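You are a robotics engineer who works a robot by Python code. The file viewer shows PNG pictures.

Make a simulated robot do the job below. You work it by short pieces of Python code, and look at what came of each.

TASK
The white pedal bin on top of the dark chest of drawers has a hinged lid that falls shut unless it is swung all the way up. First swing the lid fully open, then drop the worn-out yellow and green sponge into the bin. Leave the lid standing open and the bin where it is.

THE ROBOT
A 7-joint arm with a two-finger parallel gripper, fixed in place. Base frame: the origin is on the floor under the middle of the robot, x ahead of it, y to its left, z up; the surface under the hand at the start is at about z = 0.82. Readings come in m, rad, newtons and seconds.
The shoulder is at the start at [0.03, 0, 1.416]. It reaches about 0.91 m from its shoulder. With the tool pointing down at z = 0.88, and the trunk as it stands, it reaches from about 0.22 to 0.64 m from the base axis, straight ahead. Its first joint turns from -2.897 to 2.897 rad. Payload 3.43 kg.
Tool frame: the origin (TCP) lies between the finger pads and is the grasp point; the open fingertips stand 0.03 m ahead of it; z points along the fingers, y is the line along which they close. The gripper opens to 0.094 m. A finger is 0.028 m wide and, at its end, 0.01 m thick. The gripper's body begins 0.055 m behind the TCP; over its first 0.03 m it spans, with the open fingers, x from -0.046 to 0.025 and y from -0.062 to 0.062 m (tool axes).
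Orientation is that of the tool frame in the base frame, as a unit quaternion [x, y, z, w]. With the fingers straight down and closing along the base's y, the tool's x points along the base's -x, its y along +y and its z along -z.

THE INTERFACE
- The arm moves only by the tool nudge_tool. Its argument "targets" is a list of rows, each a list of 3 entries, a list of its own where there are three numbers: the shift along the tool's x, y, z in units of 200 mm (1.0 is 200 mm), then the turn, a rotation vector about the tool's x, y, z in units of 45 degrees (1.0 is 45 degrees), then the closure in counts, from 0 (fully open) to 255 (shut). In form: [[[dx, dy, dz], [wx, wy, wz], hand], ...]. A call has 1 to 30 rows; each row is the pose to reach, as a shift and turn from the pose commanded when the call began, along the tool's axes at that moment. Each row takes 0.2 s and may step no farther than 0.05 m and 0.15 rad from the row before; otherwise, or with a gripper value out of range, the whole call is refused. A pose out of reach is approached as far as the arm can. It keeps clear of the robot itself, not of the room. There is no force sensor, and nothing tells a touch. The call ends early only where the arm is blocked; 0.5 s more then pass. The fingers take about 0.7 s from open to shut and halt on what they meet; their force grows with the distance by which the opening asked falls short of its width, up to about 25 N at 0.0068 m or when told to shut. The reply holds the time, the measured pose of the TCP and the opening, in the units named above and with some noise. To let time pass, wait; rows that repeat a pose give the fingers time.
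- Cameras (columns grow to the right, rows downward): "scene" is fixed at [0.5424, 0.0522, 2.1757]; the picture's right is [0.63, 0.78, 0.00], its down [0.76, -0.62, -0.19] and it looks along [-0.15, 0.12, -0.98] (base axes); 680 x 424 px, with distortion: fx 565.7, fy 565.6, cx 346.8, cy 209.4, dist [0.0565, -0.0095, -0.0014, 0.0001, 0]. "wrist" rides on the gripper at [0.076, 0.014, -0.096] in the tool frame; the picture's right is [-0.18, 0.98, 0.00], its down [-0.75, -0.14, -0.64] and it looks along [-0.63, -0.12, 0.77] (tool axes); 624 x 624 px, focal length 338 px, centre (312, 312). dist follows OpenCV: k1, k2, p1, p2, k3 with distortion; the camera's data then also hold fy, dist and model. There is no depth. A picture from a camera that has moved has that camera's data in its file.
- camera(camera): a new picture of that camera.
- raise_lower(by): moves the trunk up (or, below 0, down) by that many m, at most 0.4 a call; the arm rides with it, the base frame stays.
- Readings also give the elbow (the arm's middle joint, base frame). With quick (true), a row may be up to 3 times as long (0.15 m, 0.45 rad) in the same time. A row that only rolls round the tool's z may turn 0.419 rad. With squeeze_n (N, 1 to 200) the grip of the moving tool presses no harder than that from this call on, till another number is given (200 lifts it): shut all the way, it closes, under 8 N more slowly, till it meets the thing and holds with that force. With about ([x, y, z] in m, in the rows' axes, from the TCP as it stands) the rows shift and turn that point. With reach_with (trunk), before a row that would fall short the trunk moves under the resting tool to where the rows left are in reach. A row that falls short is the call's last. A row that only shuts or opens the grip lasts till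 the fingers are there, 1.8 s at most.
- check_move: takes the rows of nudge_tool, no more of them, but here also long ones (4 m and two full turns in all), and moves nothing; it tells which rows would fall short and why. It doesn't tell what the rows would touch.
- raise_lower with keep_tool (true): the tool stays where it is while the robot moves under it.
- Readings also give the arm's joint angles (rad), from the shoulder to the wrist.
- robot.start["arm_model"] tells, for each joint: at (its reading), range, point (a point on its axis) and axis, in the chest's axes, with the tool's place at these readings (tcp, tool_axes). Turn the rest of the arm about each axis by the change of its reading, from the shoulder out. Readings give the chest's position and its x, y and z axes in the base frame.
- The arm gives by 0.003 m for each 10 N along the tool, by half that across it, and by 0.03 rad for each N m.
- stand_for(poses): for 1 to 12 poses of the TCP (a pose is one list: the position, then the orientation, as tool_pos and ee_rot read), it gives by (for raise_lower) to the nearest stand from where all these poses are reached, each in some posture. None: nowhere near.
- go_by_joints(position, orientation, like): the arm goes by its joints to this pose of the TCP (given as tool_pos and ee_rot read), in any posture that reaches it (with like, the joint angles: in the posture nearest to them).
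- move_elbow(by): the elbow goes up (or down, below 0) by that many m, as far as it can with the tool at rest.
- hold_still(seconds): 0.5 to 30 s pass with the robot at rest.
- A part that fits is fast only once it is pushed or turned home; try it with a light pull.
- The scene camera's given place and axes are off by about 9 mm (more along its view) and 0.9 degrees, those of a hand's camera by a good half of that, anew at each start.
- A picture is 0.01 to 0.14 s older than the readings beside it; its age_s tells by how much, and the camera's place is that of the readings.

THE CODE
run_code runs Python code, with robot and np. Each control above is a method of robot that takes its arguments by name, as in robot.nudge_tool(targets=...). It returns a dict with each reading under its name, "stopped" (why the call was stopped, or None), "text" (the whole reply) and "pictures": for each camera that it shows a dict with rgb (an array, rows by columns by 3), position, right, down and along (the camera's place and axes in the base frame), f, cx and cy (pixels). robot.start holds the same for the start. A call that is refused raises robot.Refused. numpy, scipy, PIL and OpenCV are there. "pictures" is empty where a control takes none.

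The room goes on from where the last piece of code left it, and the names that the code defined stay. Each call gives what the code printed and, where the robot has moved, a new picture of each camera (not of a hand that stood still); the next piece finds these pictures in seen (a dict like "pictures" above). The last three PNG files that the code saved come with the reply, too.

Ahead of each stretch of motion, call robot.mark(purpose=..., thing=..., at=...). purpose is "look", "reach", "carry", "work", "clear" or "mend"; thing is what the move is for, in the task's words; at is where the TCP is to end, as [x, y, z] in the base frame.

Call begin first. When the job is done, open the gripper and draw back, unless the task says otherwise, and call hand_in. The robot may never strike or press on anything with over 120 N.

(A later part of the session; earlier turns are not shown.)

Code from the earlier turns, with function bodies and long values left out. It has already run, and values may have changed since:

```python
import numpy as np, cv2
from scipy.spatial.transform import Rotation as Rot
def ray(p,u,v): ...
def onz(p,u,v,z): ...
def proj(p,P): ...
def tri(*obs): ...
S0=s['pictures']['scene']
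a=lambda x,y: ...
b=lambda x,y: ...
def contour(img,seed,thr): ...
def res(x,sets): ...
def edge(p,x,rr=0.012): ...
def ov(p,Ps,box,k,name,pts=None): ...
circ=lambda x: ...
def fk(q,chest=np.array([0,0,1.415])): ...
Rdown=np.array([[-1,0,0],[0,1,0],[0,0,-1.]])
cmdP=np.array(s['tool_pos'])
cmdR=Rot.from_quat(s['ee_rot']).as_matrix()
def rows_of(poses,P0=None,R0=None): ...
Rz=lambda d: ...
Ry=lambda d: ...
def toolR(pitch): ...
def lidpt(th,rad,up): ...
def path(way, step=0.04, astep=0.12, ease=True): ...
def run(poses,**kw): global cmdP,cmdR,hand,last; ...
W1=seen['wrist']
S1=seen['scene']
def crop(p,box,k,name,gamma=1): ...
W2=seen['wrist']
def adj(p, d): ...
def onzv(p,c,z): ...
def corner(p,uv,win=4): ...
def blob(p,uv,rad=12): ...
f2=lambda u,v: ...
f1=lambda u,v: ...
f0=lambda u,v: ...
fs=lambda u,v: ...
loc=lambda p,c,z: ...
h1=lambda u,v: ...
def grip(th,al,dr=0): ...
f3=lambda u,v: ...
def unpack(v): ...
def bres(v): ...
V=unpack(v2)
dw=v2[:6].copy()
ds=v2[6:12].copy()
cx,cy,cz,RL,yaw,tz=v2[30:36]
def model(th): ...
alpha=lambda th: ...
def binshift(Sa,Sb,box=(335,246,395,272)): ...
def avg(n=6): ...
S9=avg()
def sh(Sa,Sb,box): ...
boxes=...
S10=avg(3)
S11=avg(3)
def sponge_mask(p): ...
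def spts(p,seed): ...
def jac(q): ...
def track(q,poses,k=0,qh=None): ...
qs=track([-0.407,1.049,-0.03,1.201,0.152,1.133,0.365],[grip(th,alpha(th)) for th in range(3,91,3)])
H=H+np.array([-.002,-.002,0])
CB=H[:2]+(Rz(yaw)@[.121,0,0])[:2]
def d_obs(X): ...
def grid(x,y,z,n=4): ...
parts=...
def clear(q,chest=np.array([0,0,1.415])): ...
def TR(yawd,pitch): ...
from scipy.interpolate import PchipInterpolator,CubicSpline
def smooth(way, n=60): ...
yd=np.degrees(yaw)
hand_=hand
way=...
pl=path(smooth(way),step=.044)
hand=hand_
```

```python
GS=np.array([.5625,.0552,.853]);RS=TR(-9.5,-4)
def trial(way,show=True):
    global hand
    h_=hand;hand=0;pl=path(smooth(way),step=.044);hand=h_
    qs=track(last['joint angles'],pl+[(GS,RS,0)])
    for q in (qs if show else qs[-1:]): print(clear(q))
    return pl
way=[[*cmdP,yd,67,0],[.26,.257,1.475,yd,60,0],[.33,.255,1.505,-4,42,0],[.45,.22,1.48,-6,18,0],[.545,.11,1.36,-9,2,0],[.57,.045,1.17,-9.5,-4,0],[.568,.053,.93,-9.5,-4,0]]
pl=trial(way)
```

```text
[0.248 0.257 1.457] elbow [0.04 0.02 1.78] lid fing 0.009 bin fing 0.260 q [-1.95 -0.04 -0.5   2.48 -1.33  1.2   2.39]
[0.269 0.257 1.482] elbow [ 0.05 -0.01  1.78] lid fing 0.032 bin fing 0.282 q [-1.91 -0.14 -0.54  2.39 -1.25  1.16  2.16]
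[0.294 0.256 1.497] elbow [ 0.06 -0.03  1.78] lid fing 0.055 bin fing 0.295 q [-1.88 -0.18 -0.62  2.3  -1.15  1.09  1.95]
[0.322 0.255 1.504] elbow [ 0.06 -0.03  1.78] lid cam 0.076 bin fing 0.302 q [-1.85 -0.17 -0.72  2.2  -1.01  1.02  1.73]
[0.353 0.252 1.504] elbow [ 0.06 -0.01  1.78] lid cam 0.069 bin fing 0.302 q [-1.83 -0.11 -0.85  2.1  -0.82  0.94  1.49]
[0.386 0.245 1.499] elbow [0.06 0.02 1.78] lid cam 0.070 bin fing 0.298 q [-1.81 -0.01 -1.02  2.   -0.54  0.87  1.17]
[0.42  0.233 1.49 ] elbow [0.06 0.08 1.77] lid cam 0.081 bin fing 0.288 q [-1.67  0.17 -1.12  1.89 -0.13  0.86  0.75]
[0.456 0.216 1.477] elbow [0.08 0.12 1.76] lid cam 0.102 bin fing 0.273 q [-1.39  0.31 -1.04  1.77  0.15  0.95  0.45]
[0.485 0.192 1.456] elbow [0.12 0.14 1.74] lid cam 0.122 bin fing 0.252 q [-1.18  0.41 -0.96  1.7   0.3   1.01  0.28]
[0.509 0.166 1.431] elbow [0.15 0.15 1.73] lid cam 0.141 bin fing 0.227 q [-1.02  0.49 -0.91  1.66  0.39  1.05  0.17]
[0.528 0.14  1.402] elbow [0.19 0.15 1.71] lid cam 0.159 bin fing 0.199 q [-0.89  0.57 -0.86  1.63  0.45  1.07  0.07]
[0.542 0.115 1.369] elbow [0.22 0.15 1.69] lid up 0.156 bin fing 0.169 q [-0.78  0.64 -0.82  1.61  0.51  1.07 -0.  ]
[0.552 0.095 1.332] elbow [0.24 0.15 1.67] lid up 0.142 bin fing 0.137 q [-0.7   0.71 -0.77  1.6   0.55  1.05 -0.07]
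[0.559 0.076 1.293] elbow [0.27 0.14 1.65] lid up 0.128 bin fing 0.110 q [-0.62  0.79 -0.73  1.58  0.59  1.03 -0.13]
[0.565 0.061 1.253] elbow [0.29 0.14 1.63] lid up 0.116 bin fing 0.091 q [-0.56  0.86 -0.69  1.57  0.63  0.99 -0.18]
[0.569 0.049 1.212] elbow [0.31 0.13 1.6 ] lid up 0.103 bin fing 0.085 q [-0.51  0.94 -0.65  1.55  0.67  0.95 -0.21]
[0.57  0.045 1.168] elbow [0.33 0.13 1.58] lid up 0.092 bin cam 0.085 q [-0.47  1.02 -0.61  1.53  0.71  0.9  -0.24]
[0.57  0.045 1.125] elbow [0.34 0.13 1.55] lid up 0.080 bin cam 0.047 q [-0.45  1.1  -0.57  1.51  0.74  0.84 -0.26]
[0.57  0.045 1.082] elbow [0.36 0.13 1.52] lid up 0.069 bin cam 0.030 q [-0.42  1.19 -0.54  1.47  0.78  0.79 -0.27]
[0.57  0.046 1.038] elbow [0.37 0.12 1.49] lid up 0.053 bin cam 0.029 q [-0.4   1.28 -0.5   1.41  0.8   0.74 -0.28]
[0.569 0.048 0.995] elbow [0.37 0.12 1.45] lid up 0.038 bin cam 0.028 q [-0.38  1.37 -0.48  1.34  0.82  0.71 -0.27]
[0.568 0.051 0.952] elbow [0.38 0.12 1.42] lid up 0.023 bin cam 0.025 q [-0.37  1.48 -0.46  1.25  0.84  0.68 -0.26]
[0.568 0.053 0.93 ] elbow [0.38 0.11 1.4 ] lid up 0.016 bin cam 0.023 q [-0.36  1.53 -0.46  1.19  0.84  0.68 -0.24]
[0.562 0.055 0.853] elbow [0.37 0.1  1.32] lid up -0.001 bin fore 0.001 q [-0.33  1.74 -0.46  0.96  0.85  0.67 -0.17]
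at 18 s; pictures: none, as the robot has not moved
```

```python
def ik(P,R,q0,n=30):
    q=np.array(q0,float)
    return track(q,[(P,R)]*8,k=.5,qh=np.array(q0,float))[-1]
for y2,y3,z2,p2,p3 in [(.24,.17,1.505,42,18),(.23,.15,1.505,42,18),(.25,.19,1.505,50,30),(.25,.19,1.50,55,42),(.25,.19,1.495,30,5),(.24,.17,1.49,25,5),(.25,.22,1.505,55,40)]:
    print(y2,y3,z2,p2,p3,end=' ')
    trial([[*cmdP,yd,67,0],[.26,.257,1.475,yd,(60+p2)/2+7,0],[.33,y2,z2,-4,p2,0],[.45,y3,1.48,-6,p3,0],[.545,.09,1.36,-9,p3/3,0],[.57,.045,1.17,-9.5,-4,0],[.568,.053,.93,-9.5,-4,0]],False)
PA=np.array([.57,.04,1.2])
qa=ik(PA,RS,[0.1,.95,.2,1.5,-.2,.9,.3]);print(qa)
q1=track(last['joint angles'],[(np.array([.25,.257,1.46]),TR(yd,64)),(np.array([.27,.257,1.49]),TR(yd,58))])[-1]
for f in np.linspace(0,1,11): print(clear(q1*(1-f)+qa*f))
print(clear(track(qa,[(PA*(1-f)+GS*f,RS) for f in np.linspace(0,1,9)])[-1]))
```

```text
0.24 0.17 1.505 42 18 [0.562 0.055 0.853] elbow [0.36 0.11 1.32] lid up -0.009 bin fore -0.004 q [-0.37  1.76 -0.52  0.96  0.95  0.7  -0.21]
0.23 0.15 1.505 42 18 [0.562 0.055 0.853] elbow [ 0.37 -0.06  1.31] lid up 0.105 bin cam 0.018 q [-2.92 -1.79 -2.51  0.96 -1.06  0.74  0.75]
0.25 0.19 1.505 50 30 [0.563 0.055 0.853] elbow [0.37 0.09 1.32] lid up 0.006 bin fore 0.005 q [-0.31  1.73 -0.41  0.96  0.77  0.65 -0.14]
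0.25 0.19 1.5 55 42 [0.563 0.055 0.853] elbow [0.38 0.08 1.33] lid up 0.017 bin fore 0.013 q [-0.26  1.71 -0.31  0.96  0.61  0.62 -0.07]
0.25 0.19 1.495 30 5 [0.562 0.055 0.853] elbow [0.36 0.11 1.32] lid up -0.009 bin fore -0.004 q [-0.37  1.76 -0.53  0.96  0.95  0.71 -0.21]
0.24 0.17 1.49 25 5 [0.562 0.055 0.853] elbow [0.36 0.11 1.31] lid up -0.012 bin fore -0.006 q [-0.38  1.77 -0.55  0.96  0.99  0.72 -0.23]
0.25 0.22 1.505 55 40 [0.563 0.055 0.853] elbow [0.38 0.08 1.33] lid up 0.019 bin fore 0.014 q [-0.25  1.71 -0.29  0.96  0.58  0.61 -0.06]
[ 0.0663  0.8669  0.2013  1.5376 -0.187   0.8245  0.3685]
[0.27  0.257 1.49 ] elbow [ 0.06 -0.02  1.78] lid fing 0.038 bin fing 0.290 q [-1.92 -0.15 -0.54  2.38 -1.26  1.18  2.14]
[0.295 0.253 1.482] elbow [0.04 0.02 1.78] lid fing 0.042 bin fing 0.274 q [-1.72 -0.05 -0.47  2.3  -1.15  1.14  1.97]
[0.322 0.248 1.466] elbow [0.05 0.05 1.78] lid cam 0.032 bin fing 0.253 q [-1.52  0.05 -0.39  2.21 -1.04  1.11  1.79]
[0.353 0.24  1.444] elbow [0.06 0.08 1.77] lid cam 0.003 bin fing 0.231 q [-1.32  0.15 -0.32  2.13 -0.94  1.07  1.61]
[0.385 0.229 1.415] elbow [0.09 0.11 1.76] lid cam 0.000 bin fing 0.210 q [-1.12  0.25 -0.24  2.04 -0.83  1.04  1.43]
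[0.419 0.212 1.382] elbow [0.13 0.13 1.74] lid cam 0.002 bin fing 0.178 q [-0.92  0.36 -0.17  1.96 -0.72  1.    1.26]
[0.453 0.19  1.345] elbow [0.18 0.13 1.73] lid cam 0.045 bin fing 0.131 q [-0.73  0.46 -0.1   1.88 -0.61  0.97  1.08]
[0.485 0.161 1.307] elbow [0.22 0.11 1.7 ] lid cam 0.091 bin fing 0.086 q [-0.53  0.56 -0.02  1.79 -0.51  0.93  0.9 ]
[0.516 0.127 1.268] elbow [0.27 0.08 1.68] lid cam 0.131 bin fing 0.051 q [-0.33  0.66  0.05  1.71 -0.4   0.9   0.72]
[0.544 0.087 1.232] elbow [0.31 0.04 1.65] lid up 0.159 bin fing 0.049 q [-0.13  0.76  0.13  1.62 -0.29  0.86  0.55]
[0.57 0.04 1.2 ] elbow [ 0.33 -0.01  1.62] lid up 0.162 bin fing 0.092 q [ 0.07  0.87  0.2   1.54 -0.19  0.82  0.37]
[0.563 0.055 0.853] elbow [0.39 0.01 1.33] lid up 0.065 bin cam 0.018 q [-0.02  1.69  0.14  0.96 -0.24  0.57  0.38]
at 18 s; pictures: none, as the robot has not moved
```

```python
way=[[*cmdP,yd,67,0],[.255,.257,1.475,yd,62,0],[.325,.255,1.51,-4,48,0],[.44,.225,1.49,-6,30,0]]
h_=hand;hand=0;pl=path(smooth(way),step=.04);hand=h_
qs=track(last['joint angles'],pl)
for q in qs: print(clear(q))
PA=np.array([.574,.04,1.12])
qa=ik(PA,RS,[0.15,1.05,.3,1.5,-.3,.8,.45]);print(qa)
for f in np.linspace(0,1,11): print(clear(qs[-1]*(1-f)+qa*f))
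print(clear(track(qa,[(PA*(1-f)+GS*f,RS) for f in np.linspace(0,1,9)])[-1]))
```

```text
[0.244 0.257 1.454] elbow [0.04 0.03 1.78] lid fing 0.007 bin fing 0.257 q [-1.96 -0.02 -0.49  2.49 -1.33  1.21  2.42]
[0.262 0.257 1.483] elbow [ 0.05 -0.01  1.78] lid fing 0.029 bin fing 0.284 q [-1.93 -0.13 -0.52  2.41 -1.28  1.2   2.21]
[0.292 0.256 1.502] elbow [ 0.06 -0.03  1.78] lid fing 0.058 bin fing 0.301 q [-1.89 -0.18 -0.6   2.32 -1.21  1.13  2.01]
[0.325 0.255 1.51 ] elbow [ 0.06 -0.03  1.78] lid cam 0.071 bin fing 0.308 q [-1.85 -0.17 -0.7   2.22 -1.1   1.04  1.81]
[0.359 0.25  1.509] elbow [ 0.06 -0.01  1.78] lid cam 0.059 bin fing 0.309 q [-1.82 -0.12 -0.82  2.12 -0.95  0.94  1.6 ]
[0.393 0.241 1.506] elbow [0.06 0.01 1.78] lid cam 0.060 bin fing 0.305 q [-1.8  -0.04 -0.96  2.04 -0.74  0.85  1.34]
[0.425 0.231 1.497] elbow [0.05 0.05 1.78] lid cam 0.068 bin fing 0.294 q [-1.72  0.09 -1.07  1.96 -0.43  0.77  1.02]
[0.44  0.225 1.49 ] elbow [0.06 0.08 1.77] lid cam 0.075 bin fing 0.286 q [-1.62  0.16 -1.07  1.92 -0.28  0.75  0.86]
[ 0.1124  1.0442  0.2748  1.4849 -0.3387  0.7285  0.4671]
[0.44  0.225 1.49 ] elbow [0.06 0.08 1.77] lid cam 0.075 bin fing 0.286 q [-1.62  0.16 -1.07  1.92 -0.28  0.75  0.86]
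[0.462 0.222 1.475] elbow [0.07 0.11 1.76] lid cam 0.079 bin fing 0.269 q [-1.45  0.25 -0.93  1.88 -0.28  0.75  0.82]
[0.485 0.216 1.45 ] elbow [0.1  0.13 1.75] lid cam 0.086 bin fing 0.237 q [-1.28  0.34 -0.8   1.83 -0.29  0.75  0.78]
[0.508 0.204 1.416] elbow [0.13 0.15 1.73] lid cam 0.094 bin fing 0.199 q [-1.1   0.42 -0.66  1.79 -0.3   0.74  0.74]
[0.53  0.187 1.375] elbow [0.17 0.15 1.72] lid cam 0.113 bin fing 0.155 q [-0.93  0.51 -0.53  1.75 -0.3   0.74  0.7 ]
[0.547 0.165 1.329] elbow [0.21 0.15 1.7 ] lid fore 0.131 bin fing 0.110 q [-0.76  0.6  -0.4   1.7  -0.31  0.74  0.66]
[0.56  0.14  1.281] elbow [0.25 0.13 1.67] lid fore 0.130 bin fing 0.072 q [-0.58  0.69 -0.26  1.66 -0.31  0.74  0.63]
[0.568 0.114 1.234] elbow [0.29 0.11 1.65] lid up 0.138 bin fing 0.056 q [-0.41  0.78 -0.13  1.62 -0.32  0.74  0.59]
[0.571 0.088 1.19 ] elbow [0.32 0.07 1.62] lid up 0.138 bin fing 0.062 q [-0.23  0.87  0.01  1.57 -0.33  0.73  0.55]
[0.572 0.063 1.151] elbow [0.35 0.02 1.6 ] lid up 0.142 bin cam 0.051 q [-0.06  0.96  0.14  1.53 -0.33  0.73  0.51]
[0.574 0.04  1.12 ] elbow [ 0.36 -0.03  1.57] lid up 0.149 bin cam 0.048 q [ 0.11  1.04  0.27  1.48 -0.34  0.73  0.47]
[0.563 0.055 0.853] elbow [0.39 0.   1.33] lid up 0.072 bin cam 0.018 q [ 0.02  1.7   0.22  0.96 -0.38  0.58  0.46]
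at 18 s; pictures: none, as the robot has not moved
```

```python
robot.mark(purpose='clear',thing='lid of the pedal bin',at=pl[-1][0].tolist())
print(robot.check_move(targets=rows_of(pl))['text'])
run([(cmdP,cmdR,0)]+pl,squeeze_n=10);
for f in np.linspace(0,1,6): print(clear(np.array(last['joint angles'])*(1-f)+qa*f))
```

```text
every row is in reach
time: 21.3
tool_pos: [0.4405, 0.2238, 1.4923]
ee_rot: [0.052, 0.964, -0.013, 0.259]
grip_width: 0.094
joint angles: [-1.676, 0.166, -1.131, 1.922, -0.253, 0.75, 0.838]
elbow: [0.0551, 0.078, 1.7738]
joints allow a turn about the tool's z of: [3.316, -4.014]
trunk travel left (down, up): [-0.425, 0.165]
chest position: [0.0002, -0.0008, 1.4164]
chest axes: [[1.0, 0.0, 0.0], [0.0, 1.0, 0.0], [0.0, 0.0, 1.0]]
stopped None err [ 0.0005 -0.0012  0.0023] [ 0.002 -0.001 -0.003]
[0.44  0.224 1.492] elbow [0.06 0.08 1.77] lid cam 0.076 bin fing 0.288 q [-1.68  0.17 -1.13  1.92 -0.25  0.75  0.84]
[0.485 0.215 1.454] elbow [0.09 0.13 1.75] lid cam 0.087 bin fing 0.240 q [-1.32  0.34 -0.85  1.83 -0.27  0.75  0.76]
[0.53  0.187 1.378] elbow [0.17 0.16 1.72] lid cam 0.113 bin fing 0.157 q [-0.96  0.52 -0.57  1.75 -0.29  0.74  0.69]
[0.56  0.14  1.282] elbow [0.25 0.14 1.67] lid fore 0.129 bin fing 0.073 q [-0.6   0.69 -0.29  1.66 -0.3   0.74  0.62]
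[0.571 0.087 1.189] elbow [0.32 0.07 1.62] lid up 0.137 bin fing 0.062 q [-0.25  0.87 -0.01  1.57 -0.32  0.73  0.54]
[0.574 0.04  1.12 ] elbow [ 0.36 -0.03  1.57] lid up 0.149 bin cam 0.048 q [ 0.11  1.04  0.27  1.48 -0.34  0.73  0.47]
at 21 s; pictures: scene, wrist
```

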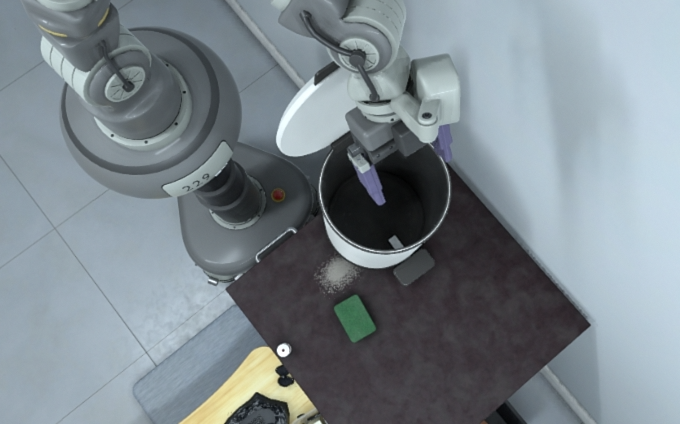

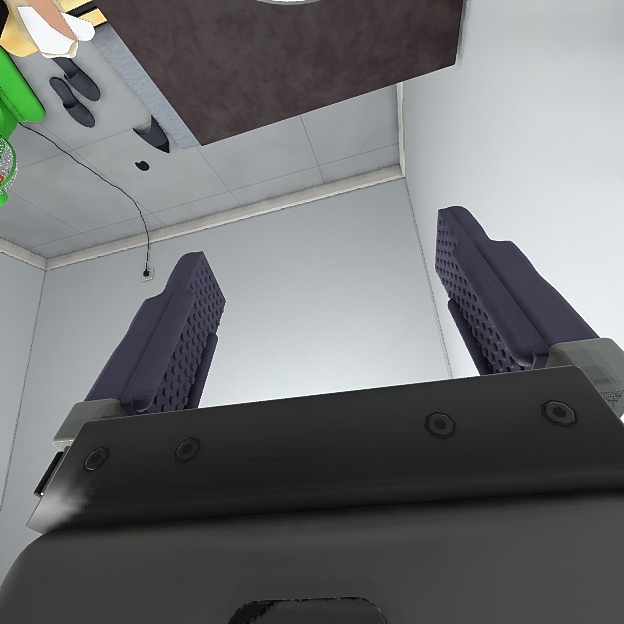

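```python
PA=np.array([.576,.04,1.16]);qa=ik(PA,RS,qa)
robot.mark(purpose='reach',thing='yellow and green sponge',at=GS.tolist())
last=robot.go_by_joints(position=PA.tolist(),orientation=Rot.from_matrix(RS).as_quat().tolist(),like=qa.tolist())
print(last['text'],last['stopped']);cmdP,cmdR=PA,RS
ch=np.array(last['chest position'])
for q in track(last['joint angles'],[(PA*(1-f)+GS*f-(ch-[0,0,1.415]),RS) for f in np.linspace(0,1,7)]): print(clear(q,ch))
```

```text
time: 24.9
tool_pos: [0.5757, 0.039, 1.1582]
ee_rot: [0.084, 0.996, 0.002, -0.036]
grip_width: 0.094
joint angles: [0.099, 0.965, 0.255, 1.497, -0.278, 0.785, 0.429]
elbow: [0.3492, -0.0199, 1.5923]
trunk travel left (down, up): [-0.425, 0.165]
chest position: [0.0006, -0.0011, 1.416]
chest axes: [[1.0, 0.0, -0.0004], [0.0, 1.0, 0.0002], [0.0004, -0.0002, 1.0]] None
[0.576 0.04  1.16 ] elbow [ 0.35 -0.02  1.59] lid up 0.157 bin cam 0.080 q [ 0.1   0.96  0.26  1.5  -0.28  0.78  0.43]
[0.574 0.043 1.109] elbow [ 0.37 -0.02  1.56] lid up 0.146 bin cam 0.040 q [ 0.08  1.06  0.23  1.48 -0.3   0.7   0.44]
[0.572 0.045 1.058] elbow [ 0.38 -0.01  1.52] lid up 0.133 bin cam 0.031 q [ 0.06  1.17  0.21  1.43 -0.31  0.64  0.45]
[0.569 0.048 1.007] elbow [ 0.39 -0.01  1.48] lid up 0.119 bin cam 0.028 q [ 0.04  1.29  0.2   1.36 -0.32  0.59  0.46]
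[0.567 0.05  0.955] elbow [ 0.4  -0.    1.44] lid up 0.102 bin cam 0.025 q [ 0.03  1.41  0.19  1.26 -0.33  0.56  0.46]
[0.565 0.053 0.904] elbow [0.4  0.   1.39] lid up 0.086 bin cam 0.022 q [ 0.01  1.55  0.18  1.13 -0.33  0.56  0.45]
[0.563 0.055 0.853] elbow [0.39 0.01 1.33] lid up 0.070 bin cam 0.018 q [ 0.    1.7   0.19  0.96 -0.33  0.58  0.43]
at 25 s; pictures: scene, wrist
```

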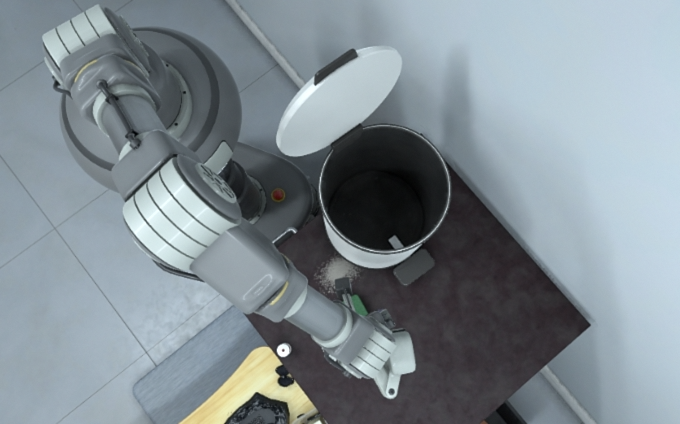

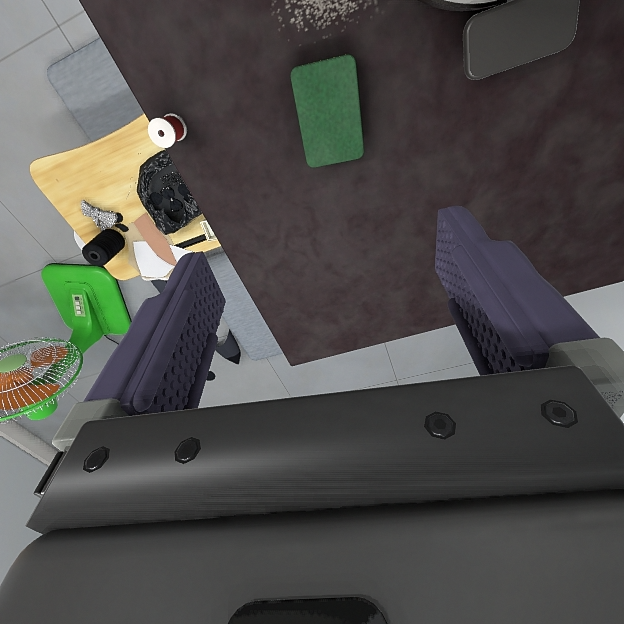

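```python
W12=adj(seen['wrist'],dw);S12=seen['scene']
for z in (.84,.845,.85):
  for nm,p,seed in[('W12',W12,(327,110)),('W2',V['W2'],(208,215))]:
    Q=onzv(p,spts(p,seed),z);rc=cv2.minAreaRect((Q[:,:2]*1000).astype(np.float32));print(z,nm,np.round(rc[0],1),np.round(rc[1],1),round(rc[2],1))
# sponge thickness from its side in W2
g2=lambda u,v:(170+u/10-.5,170+v/10-.5)
top=onzv(V['W2'],[g2(615,550)],.847)[0];
for z in(.812,.816,.82): 
    bt=onzv(V['W2'],[g2(680,550)],z)[0];print(z,((bt-top)@Rz(np.radians(-9.3)))[1])
print('corner',onzv(W12,[corner(W12,(292,365))],.816),tri((W12,*corner(W12,(292,365))),(V['W1'],*corner(W1,(229,381)))))
print(robot.check_move(targets=rows_of([(GS,RS,0)]))['text'])
```

```text
0.84 W12 [559.8  56.7] [66.2 96.7] 80.6
0.84 W2 [558.5  53. ] [65.7 96.2] 80.8
0.845 W12 [559.2  56.8] [65.4 95.6] 80.6
0.845 W2 [558.1  55. ] [65.1 95.3] 80.8
0.85 W12 [558.6  56.9] [64.6 94.4] 80.6
0.85 W2 [557.7  56.9] [64.4 94.4] 80.8
0.812 0.0001550438260857276
0.816 0.0012942488551670383
0.82 0.002433453884248386
corner [[ 0.9206 -0.1366  0.816 ]] (array([ 0.9156, -0.1343,  0.8216]), [np.float64(0.0002), np.float64(0.0002)])
every row is in reach
at 25 s; pictures: scene, wrist
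```

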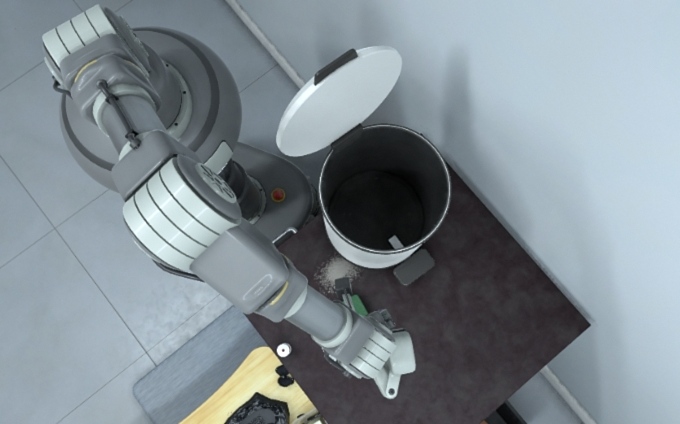

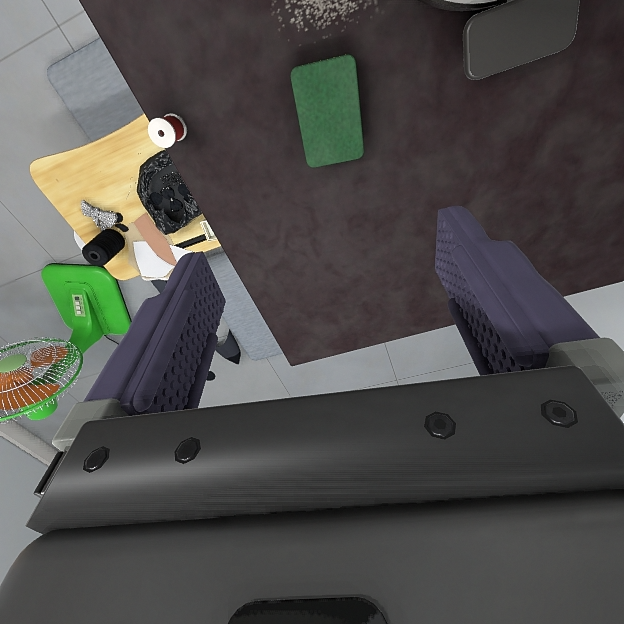

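```python
GS=np.array([.5645,.056,.857]);RS=TR(-9.4,-4)
robot.mark(purpose='reach',thing='yellow and green sponge',at=GS.tolist())
pl=path([(np.array([.569,.053,.92]),RS,0),(GS+[.001,0,.008],RS,0)],step=.042)+[(GS,RS,0),(GS,RS,255)]
run(pl,squeeze_n=10);
```

```text
time: 30.5
tool_pos: [0.5638, 0.0552, 0.8572]
ee_rot: [0.081, 0.996, 0.003, -0.036]
grip_width: 0.0506
joint angles: [0.003, 1.691, 0.188, 0.965, -0.326, 0.579, 0.426]
elbow: [0.3867, 0.0068, 1.3372]
joints allow a turn about the tool's z of: [3.142, -3.84]
trunk travel left (down, up): [-0.425, 0.165]
chest position: [-0.0007, 0.0009, 1.4168]
chest axes: [[1.0, 0.0, -0.0003], [0.0, 1.0, 0.0001], [0.0003, -0.0001, 1.0]]
stopped None err [-0.0007 -0.0008  0.0002] [0.001 0.002 0.002]
at 30 s; pictures: scene, wrist
```

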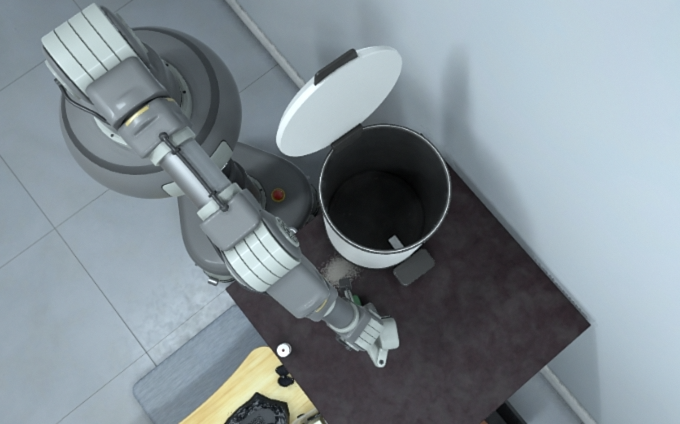

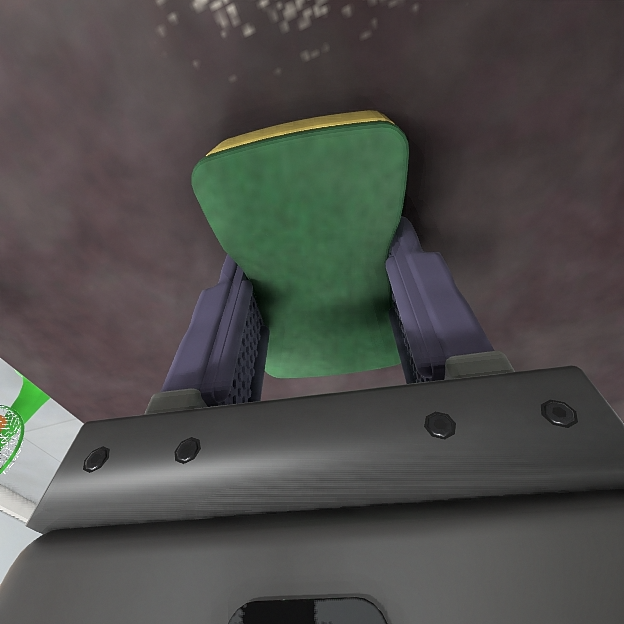

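```python
parts['sponge']=grid((-.045,.055),(-.035,.035),(0,.04))
way=[[*cmdP,-9.4,-4,255],[.573,.047,1.0,-9.4,-4,255],[.568,.052,1.17,-9,-4,255],[.53,.115,1.255,-7,-4,255],[.455,.21,1.255,-5,-4,255],[.428,.244,1.205,-4,-4,255]]
pl=path(smooth(way),step=.042)
for q in track(last['joint angles'],pl): print(clear(q))
print(len(pl),robot.check_move(targets=rows_of(pl))['text'])
```

```text
[0.567 0.054 0.878] elbow [0.39 0.   1.36] lid up 0.076 bin cam 0.021 q [ 0.01  1.63  0.19  1.03 -0.33  0.57  0.43]
[0.57  0.05  0.919] elbow [ 0.4 -0.   1.4] lid up 0.089 bin cam 0.026 q [ 0.02  1.51  0.18  1.15 -0.32  0.57  0.44]
[0.572 0.048 0.96 ] elbow [ 0.4  -0.01  1.44] lid up 0.103 bin cam 0.029 q [ 0.03  1.41  0.19  1.25 -0.32  0.58  0.44]
[0.573 0.047 1.002] elbow [ 0.39 -0.01  1.48] lid up 0.116 bin cam 0.030 q [ 0.04  1.3   0.2   1.33 -0.32  0.6   0.45]
[0.573 0.047 1.043] elbow [ 0.38 -0.01  1.51] lid up 0.127 bin cam 0.030 q [ 0.05  1.2   0.21  1.4  -0.31  0.63  0.45]
[0.572 0.048 1.085] elbow [ 0.37 -0.01  1.54] lid up 0.138 bin cam 0.029 q [ 0.06  1.11  0.22  1.46 -0.3   0.67  0.45]
[0.57  0.05  1.126] elbow [ 0.36 -0.02  1.57] lid up 0.148 bin cam 0.046 q [ 0.07  1.02  0.24  1.5  -0.29  0.72  0.45]
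[0.568 0.052 1.168] elbow [ 0.34 -0.02  1.6 ] lid up 0.157 bin sponge 0.064 q [ 0.08  0.93  0.26  1.53 -0.27  0.78  0.44]
[0.561 0.064 1.206] elbow [ 0.33 -0.01  1.63] lid up 0.164 bin sponge 0.050 q [ 0.07  0.85  0.28  1.57 -0.26  0.83  0.45]
[0.548 0.086 1.238] elbow [ 0.31 -0.    1.65] lid up 0.169 bin sponge 0.039 q [ 0.05  0.77  0.29  1.61 -0.24  0.86  0.48]
[0.528 0.118 1.255] elbow [0.3  0.01 1.67] lid cam 0.153 bin sponge 0.047 q [-0.    0.72  0.31  1.66 -0.23  0.87  0.53]
[0.503 0.151 1.255] elbow [0.29 0.03 1.67] lid cam 0.126 bin sponge 0.042 q [-0.06  0.68  0.32  1.73 -0.23  0.83  0.59]
[0.477 0.183 1.255] elbow [0.28 0.04 1.68] lid cam 0.098 bin sponge 0.040 q [-0.13  0.66  0.33  1.79 -0.23  0.8   0.66]
[0.451 0.215 1.253] elbow [0.27 0.06 1.69] lid cam 0.071 bin sponge 0.038 q [-0.2   0.64  0.34  1.83 -0.23  0.77  0.74]
[0.434 0.237 1.224] elbow [0.28 0.08 1.67] lid cam 0.050 bin sponge 0.030 q [-0.27  0.69  0.32  1.86 -0.25  0.7   0.8 ]
[0.428 0.244 1.205] elbow [0.28 0.09 1.66] lid cam 0.042 bin sponge 0.037 q [-0.3   0.72  0.31  1.86 -0.27  0.66  0.82]
16 every row is in reach
at 30 s; pictures: scene, wrist
```

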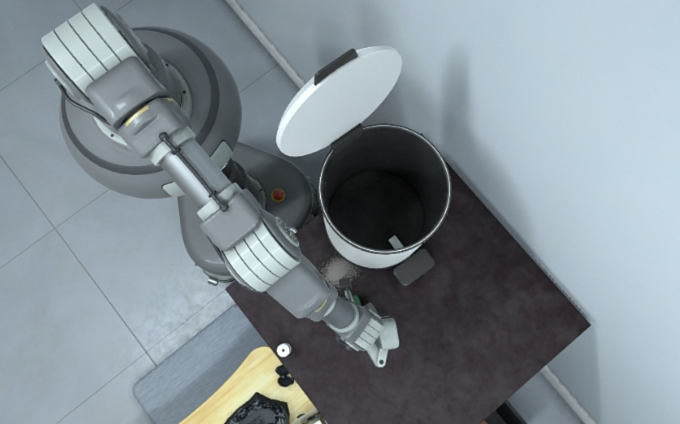

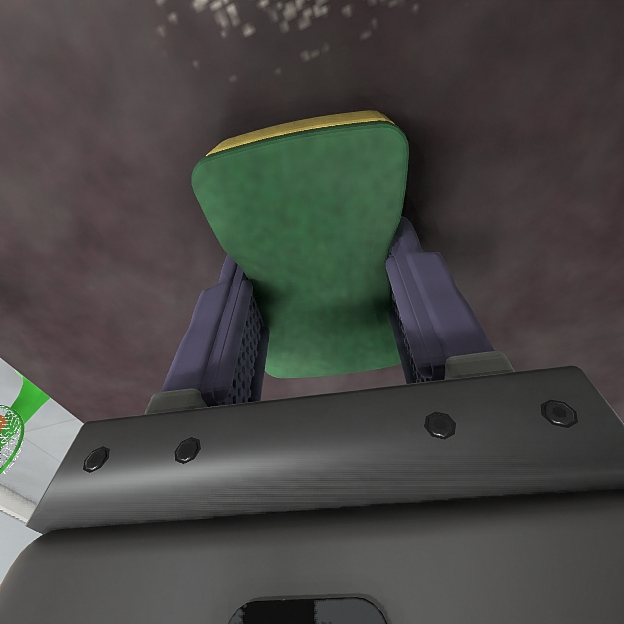

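```python
way[-1]=[.424,.245,1.2,-4,-4,255];way[-2]=[.452,.212,1.255,-5,-4,255]
pl=path(smooth(way),step=.042)
robot.mark(purpose='carry',thing='yellow and green sponge',at=pl[-1][0].tolist())
run(pl);
```

```text
time: 34.5
tool_pos: [0.4249, 0.2455, 1.2007]
ee_rot: [0.038, 0.999, 0.001, -0.034]
grip_width: 0.0422
joint angles: [-0.298, 0.731, 0.314, 1.871, -0.286, 0.641, 0.853]
elbow: [0.2857, 0.0874, 1.664]
joints allow a turn about the tool's z of: [3.316, -4.538]
trunk travel left (down, up): [-0.425, 0.165]
chest position: [-0.0002, 0.0003, 1.4147]
chest axes: [[1.0, 0.0, -0.0003], [0.0, 1.0, -0.0001], [0.0003, 0.0001, 1.0]]
stopped None err [0.0009 0.0005 0.0007] [-0.001 -0.002 -0.006]
at 34 s; pictures: scene, wrist
```

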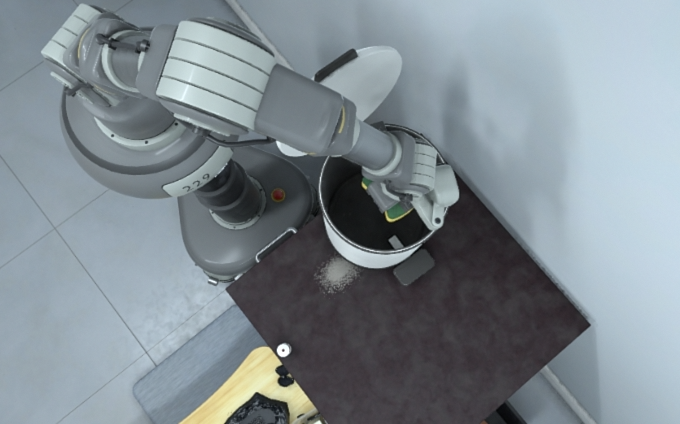

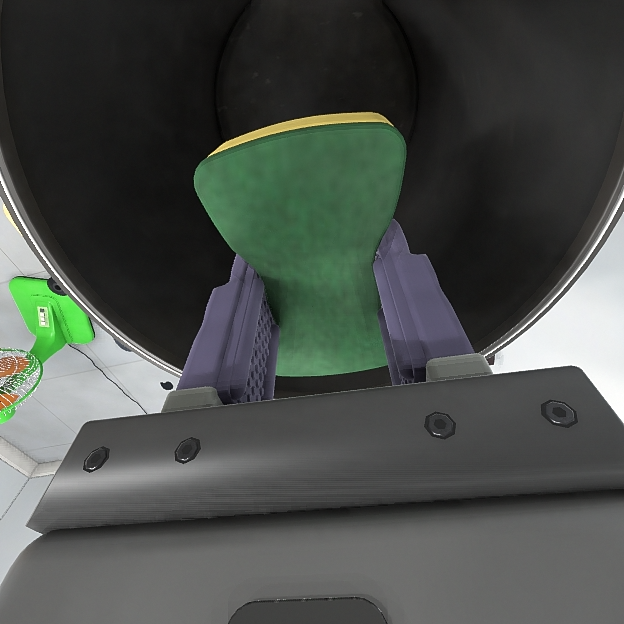

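```python
way=[[*cmdP,-4,-4,0],[.445,.235,1.28,-4,-4,0],[.53,.17,1.37,-4,-4,0]]
h_=hand;hand=0;pl=path(smooth(way),step=.042);hand=h_
for q in track(last['joint angles'],pl): print(clear(q))
robot.mark(purpose='clear',thing='yellow and green sponge',at=pl[-1][0].tolist())
run([(cmdP,cmdR,0)]+pl);
```

```text
[0.426 0.244 1.219] elbow [0.28 0.08 1.67] lid cam 0.041 bin sponge 0.039 q [-0.28  0.7   0.33  1.87 -0.27  0.68  0.83]
[0.435 0.24  1.255] elbow [0.26 0.07 1.69] lid cam 0.054 bin sponge 0.049 q [-0.24  0.64  0.36  1.84 -0.25  0.77  0.8 ]
[0.449 0.233 1.289] elbow [0.25 0.06 1.7 ] lid cam 0.072 bin sponge 0.075 q [-0.21  0.59  0.38  1.79 -0.22  0.87  0.75]
[0.469 0.219 1.318] elbow [0.25 0.05 1.7 ] lid cam 0.095 bin sponge 0.103 q [-0.16  0.57  0.39  1.72 -0.21  0.96  0.69]
[0.492 0.201 1.342] elbow [0.25 0.04 1.7 ] lid cam 0.122 bin sponge 0.127 q [-0.12  0.57  0.39  1.64 -0.2   1.04  0.63]
[0.517 0.181 1.362] elbow [0.26 0.03 1.7 ] lid cam 0.151 bin sponge 0.149 q [-0.08  0.58  0.38  1.55 -0.2   1.11  0.57]
[0.53 0.17 1.37] elbow [0.26 0.03 1.7 ] lid cam 0.166 bin sponge 0.158 q [-0.06  0.6   0.38  1.5  -0.2   1.15  0.54]
time: 37.3
tool_pos: [0.5283, 0.1719, 1.3684]
ee_rot: [0.035, 0.999, 0.002, -0.035]
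grip_width: 0.0942
joint angles: [-0.082, 0.595, 0.356, 1.501, -0.183, 1.147, 0.538]
elbow: [0.2611, 0.0305, 1.6962]
joints allow a turn about the tool's z of: [3.316, -4.189]
trunk travel left (down, up): [-0.425, 0.165]
chest position: [-0.0003, 0.0003, 1.4147]
chest axes: [[1.0, 0.0, -0.0002], [0.0, 1.0, -0.0001], [0.0002, 0.0001, 1.0]]
stopped None err [-0.0017  0.0019 -0.0016] [ 0.002  0.    -0.   ]
at 37 s; pictures: scene, wrist
```

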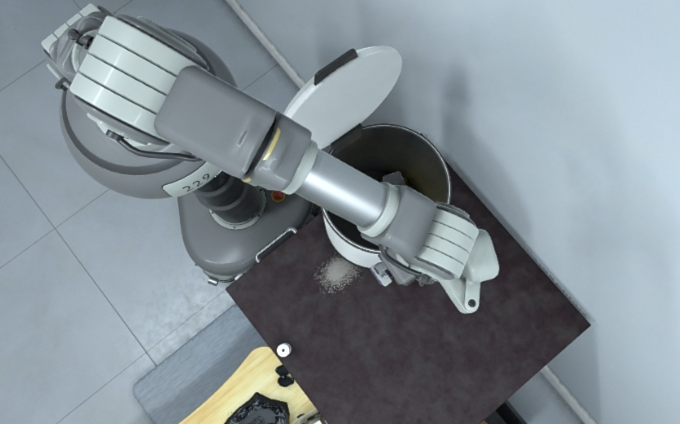

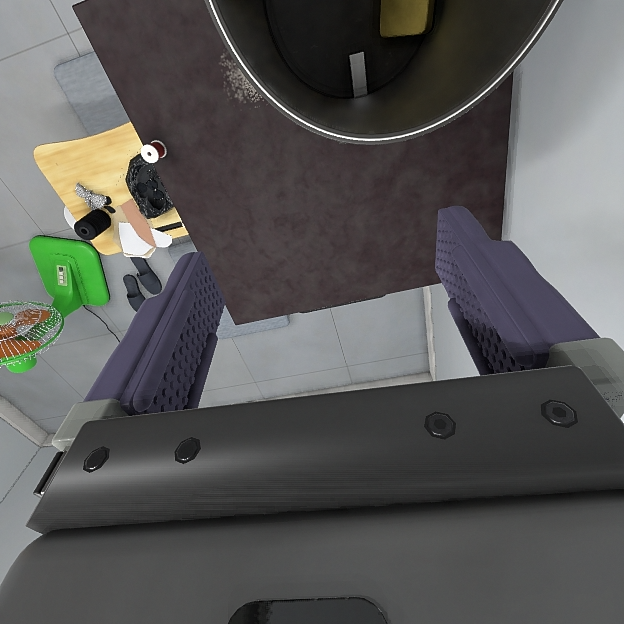

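```python
Sf=avg(3)
print('lid',sh(S12,Sf,(340,42,408,80)),'rim',sh(S12,Sf,(405,125,450,175)),'foot vs start',sh(S0,Sf,(335,250,368,272)),'spool',sh(S0,Sf,(274,340,294,360)))
ov(adj(Sf,ds),model(96),(260,20,480,300),4,'b.png')
```

```text
lid [0.08 0.03] rim [-0.53  0.11] foot vs start [-0.44 -0.36] spool [-0.    0.04]
at 37 s; pictures: b.png
```

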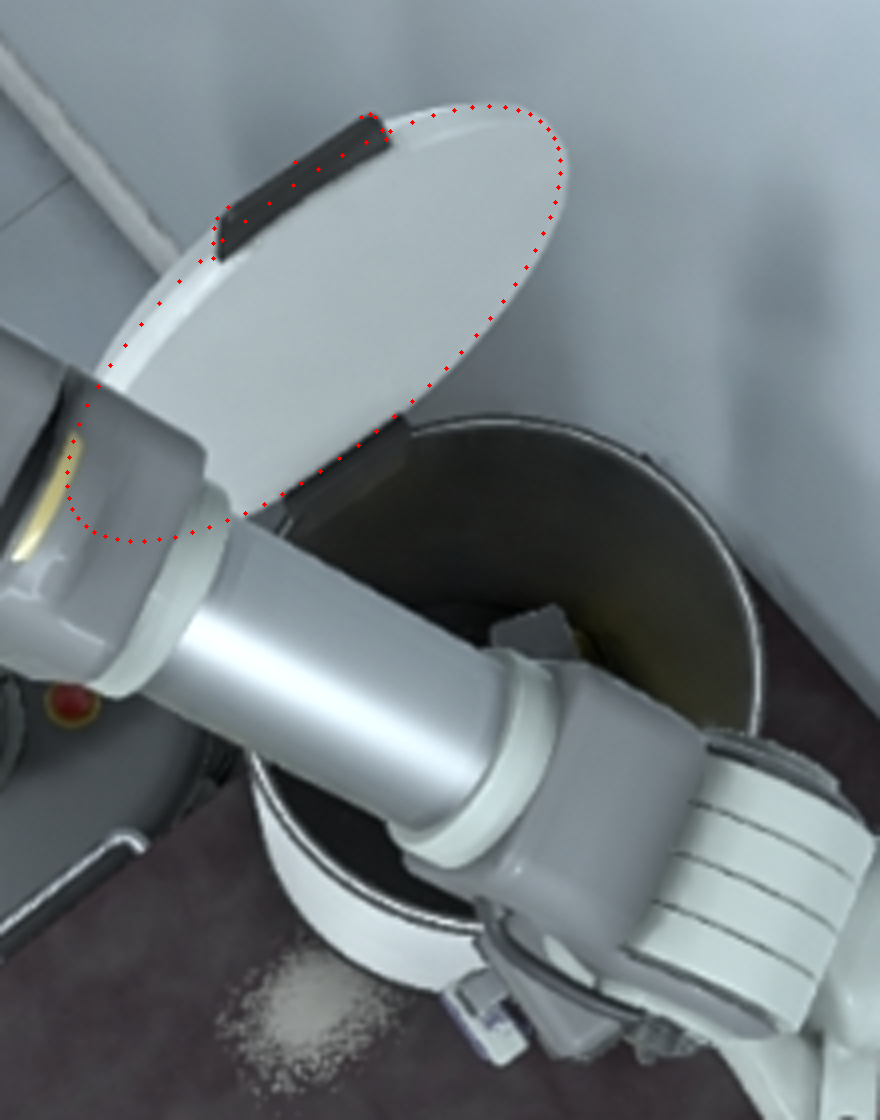

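Request:
hand_in()

```text
Handed in.
```

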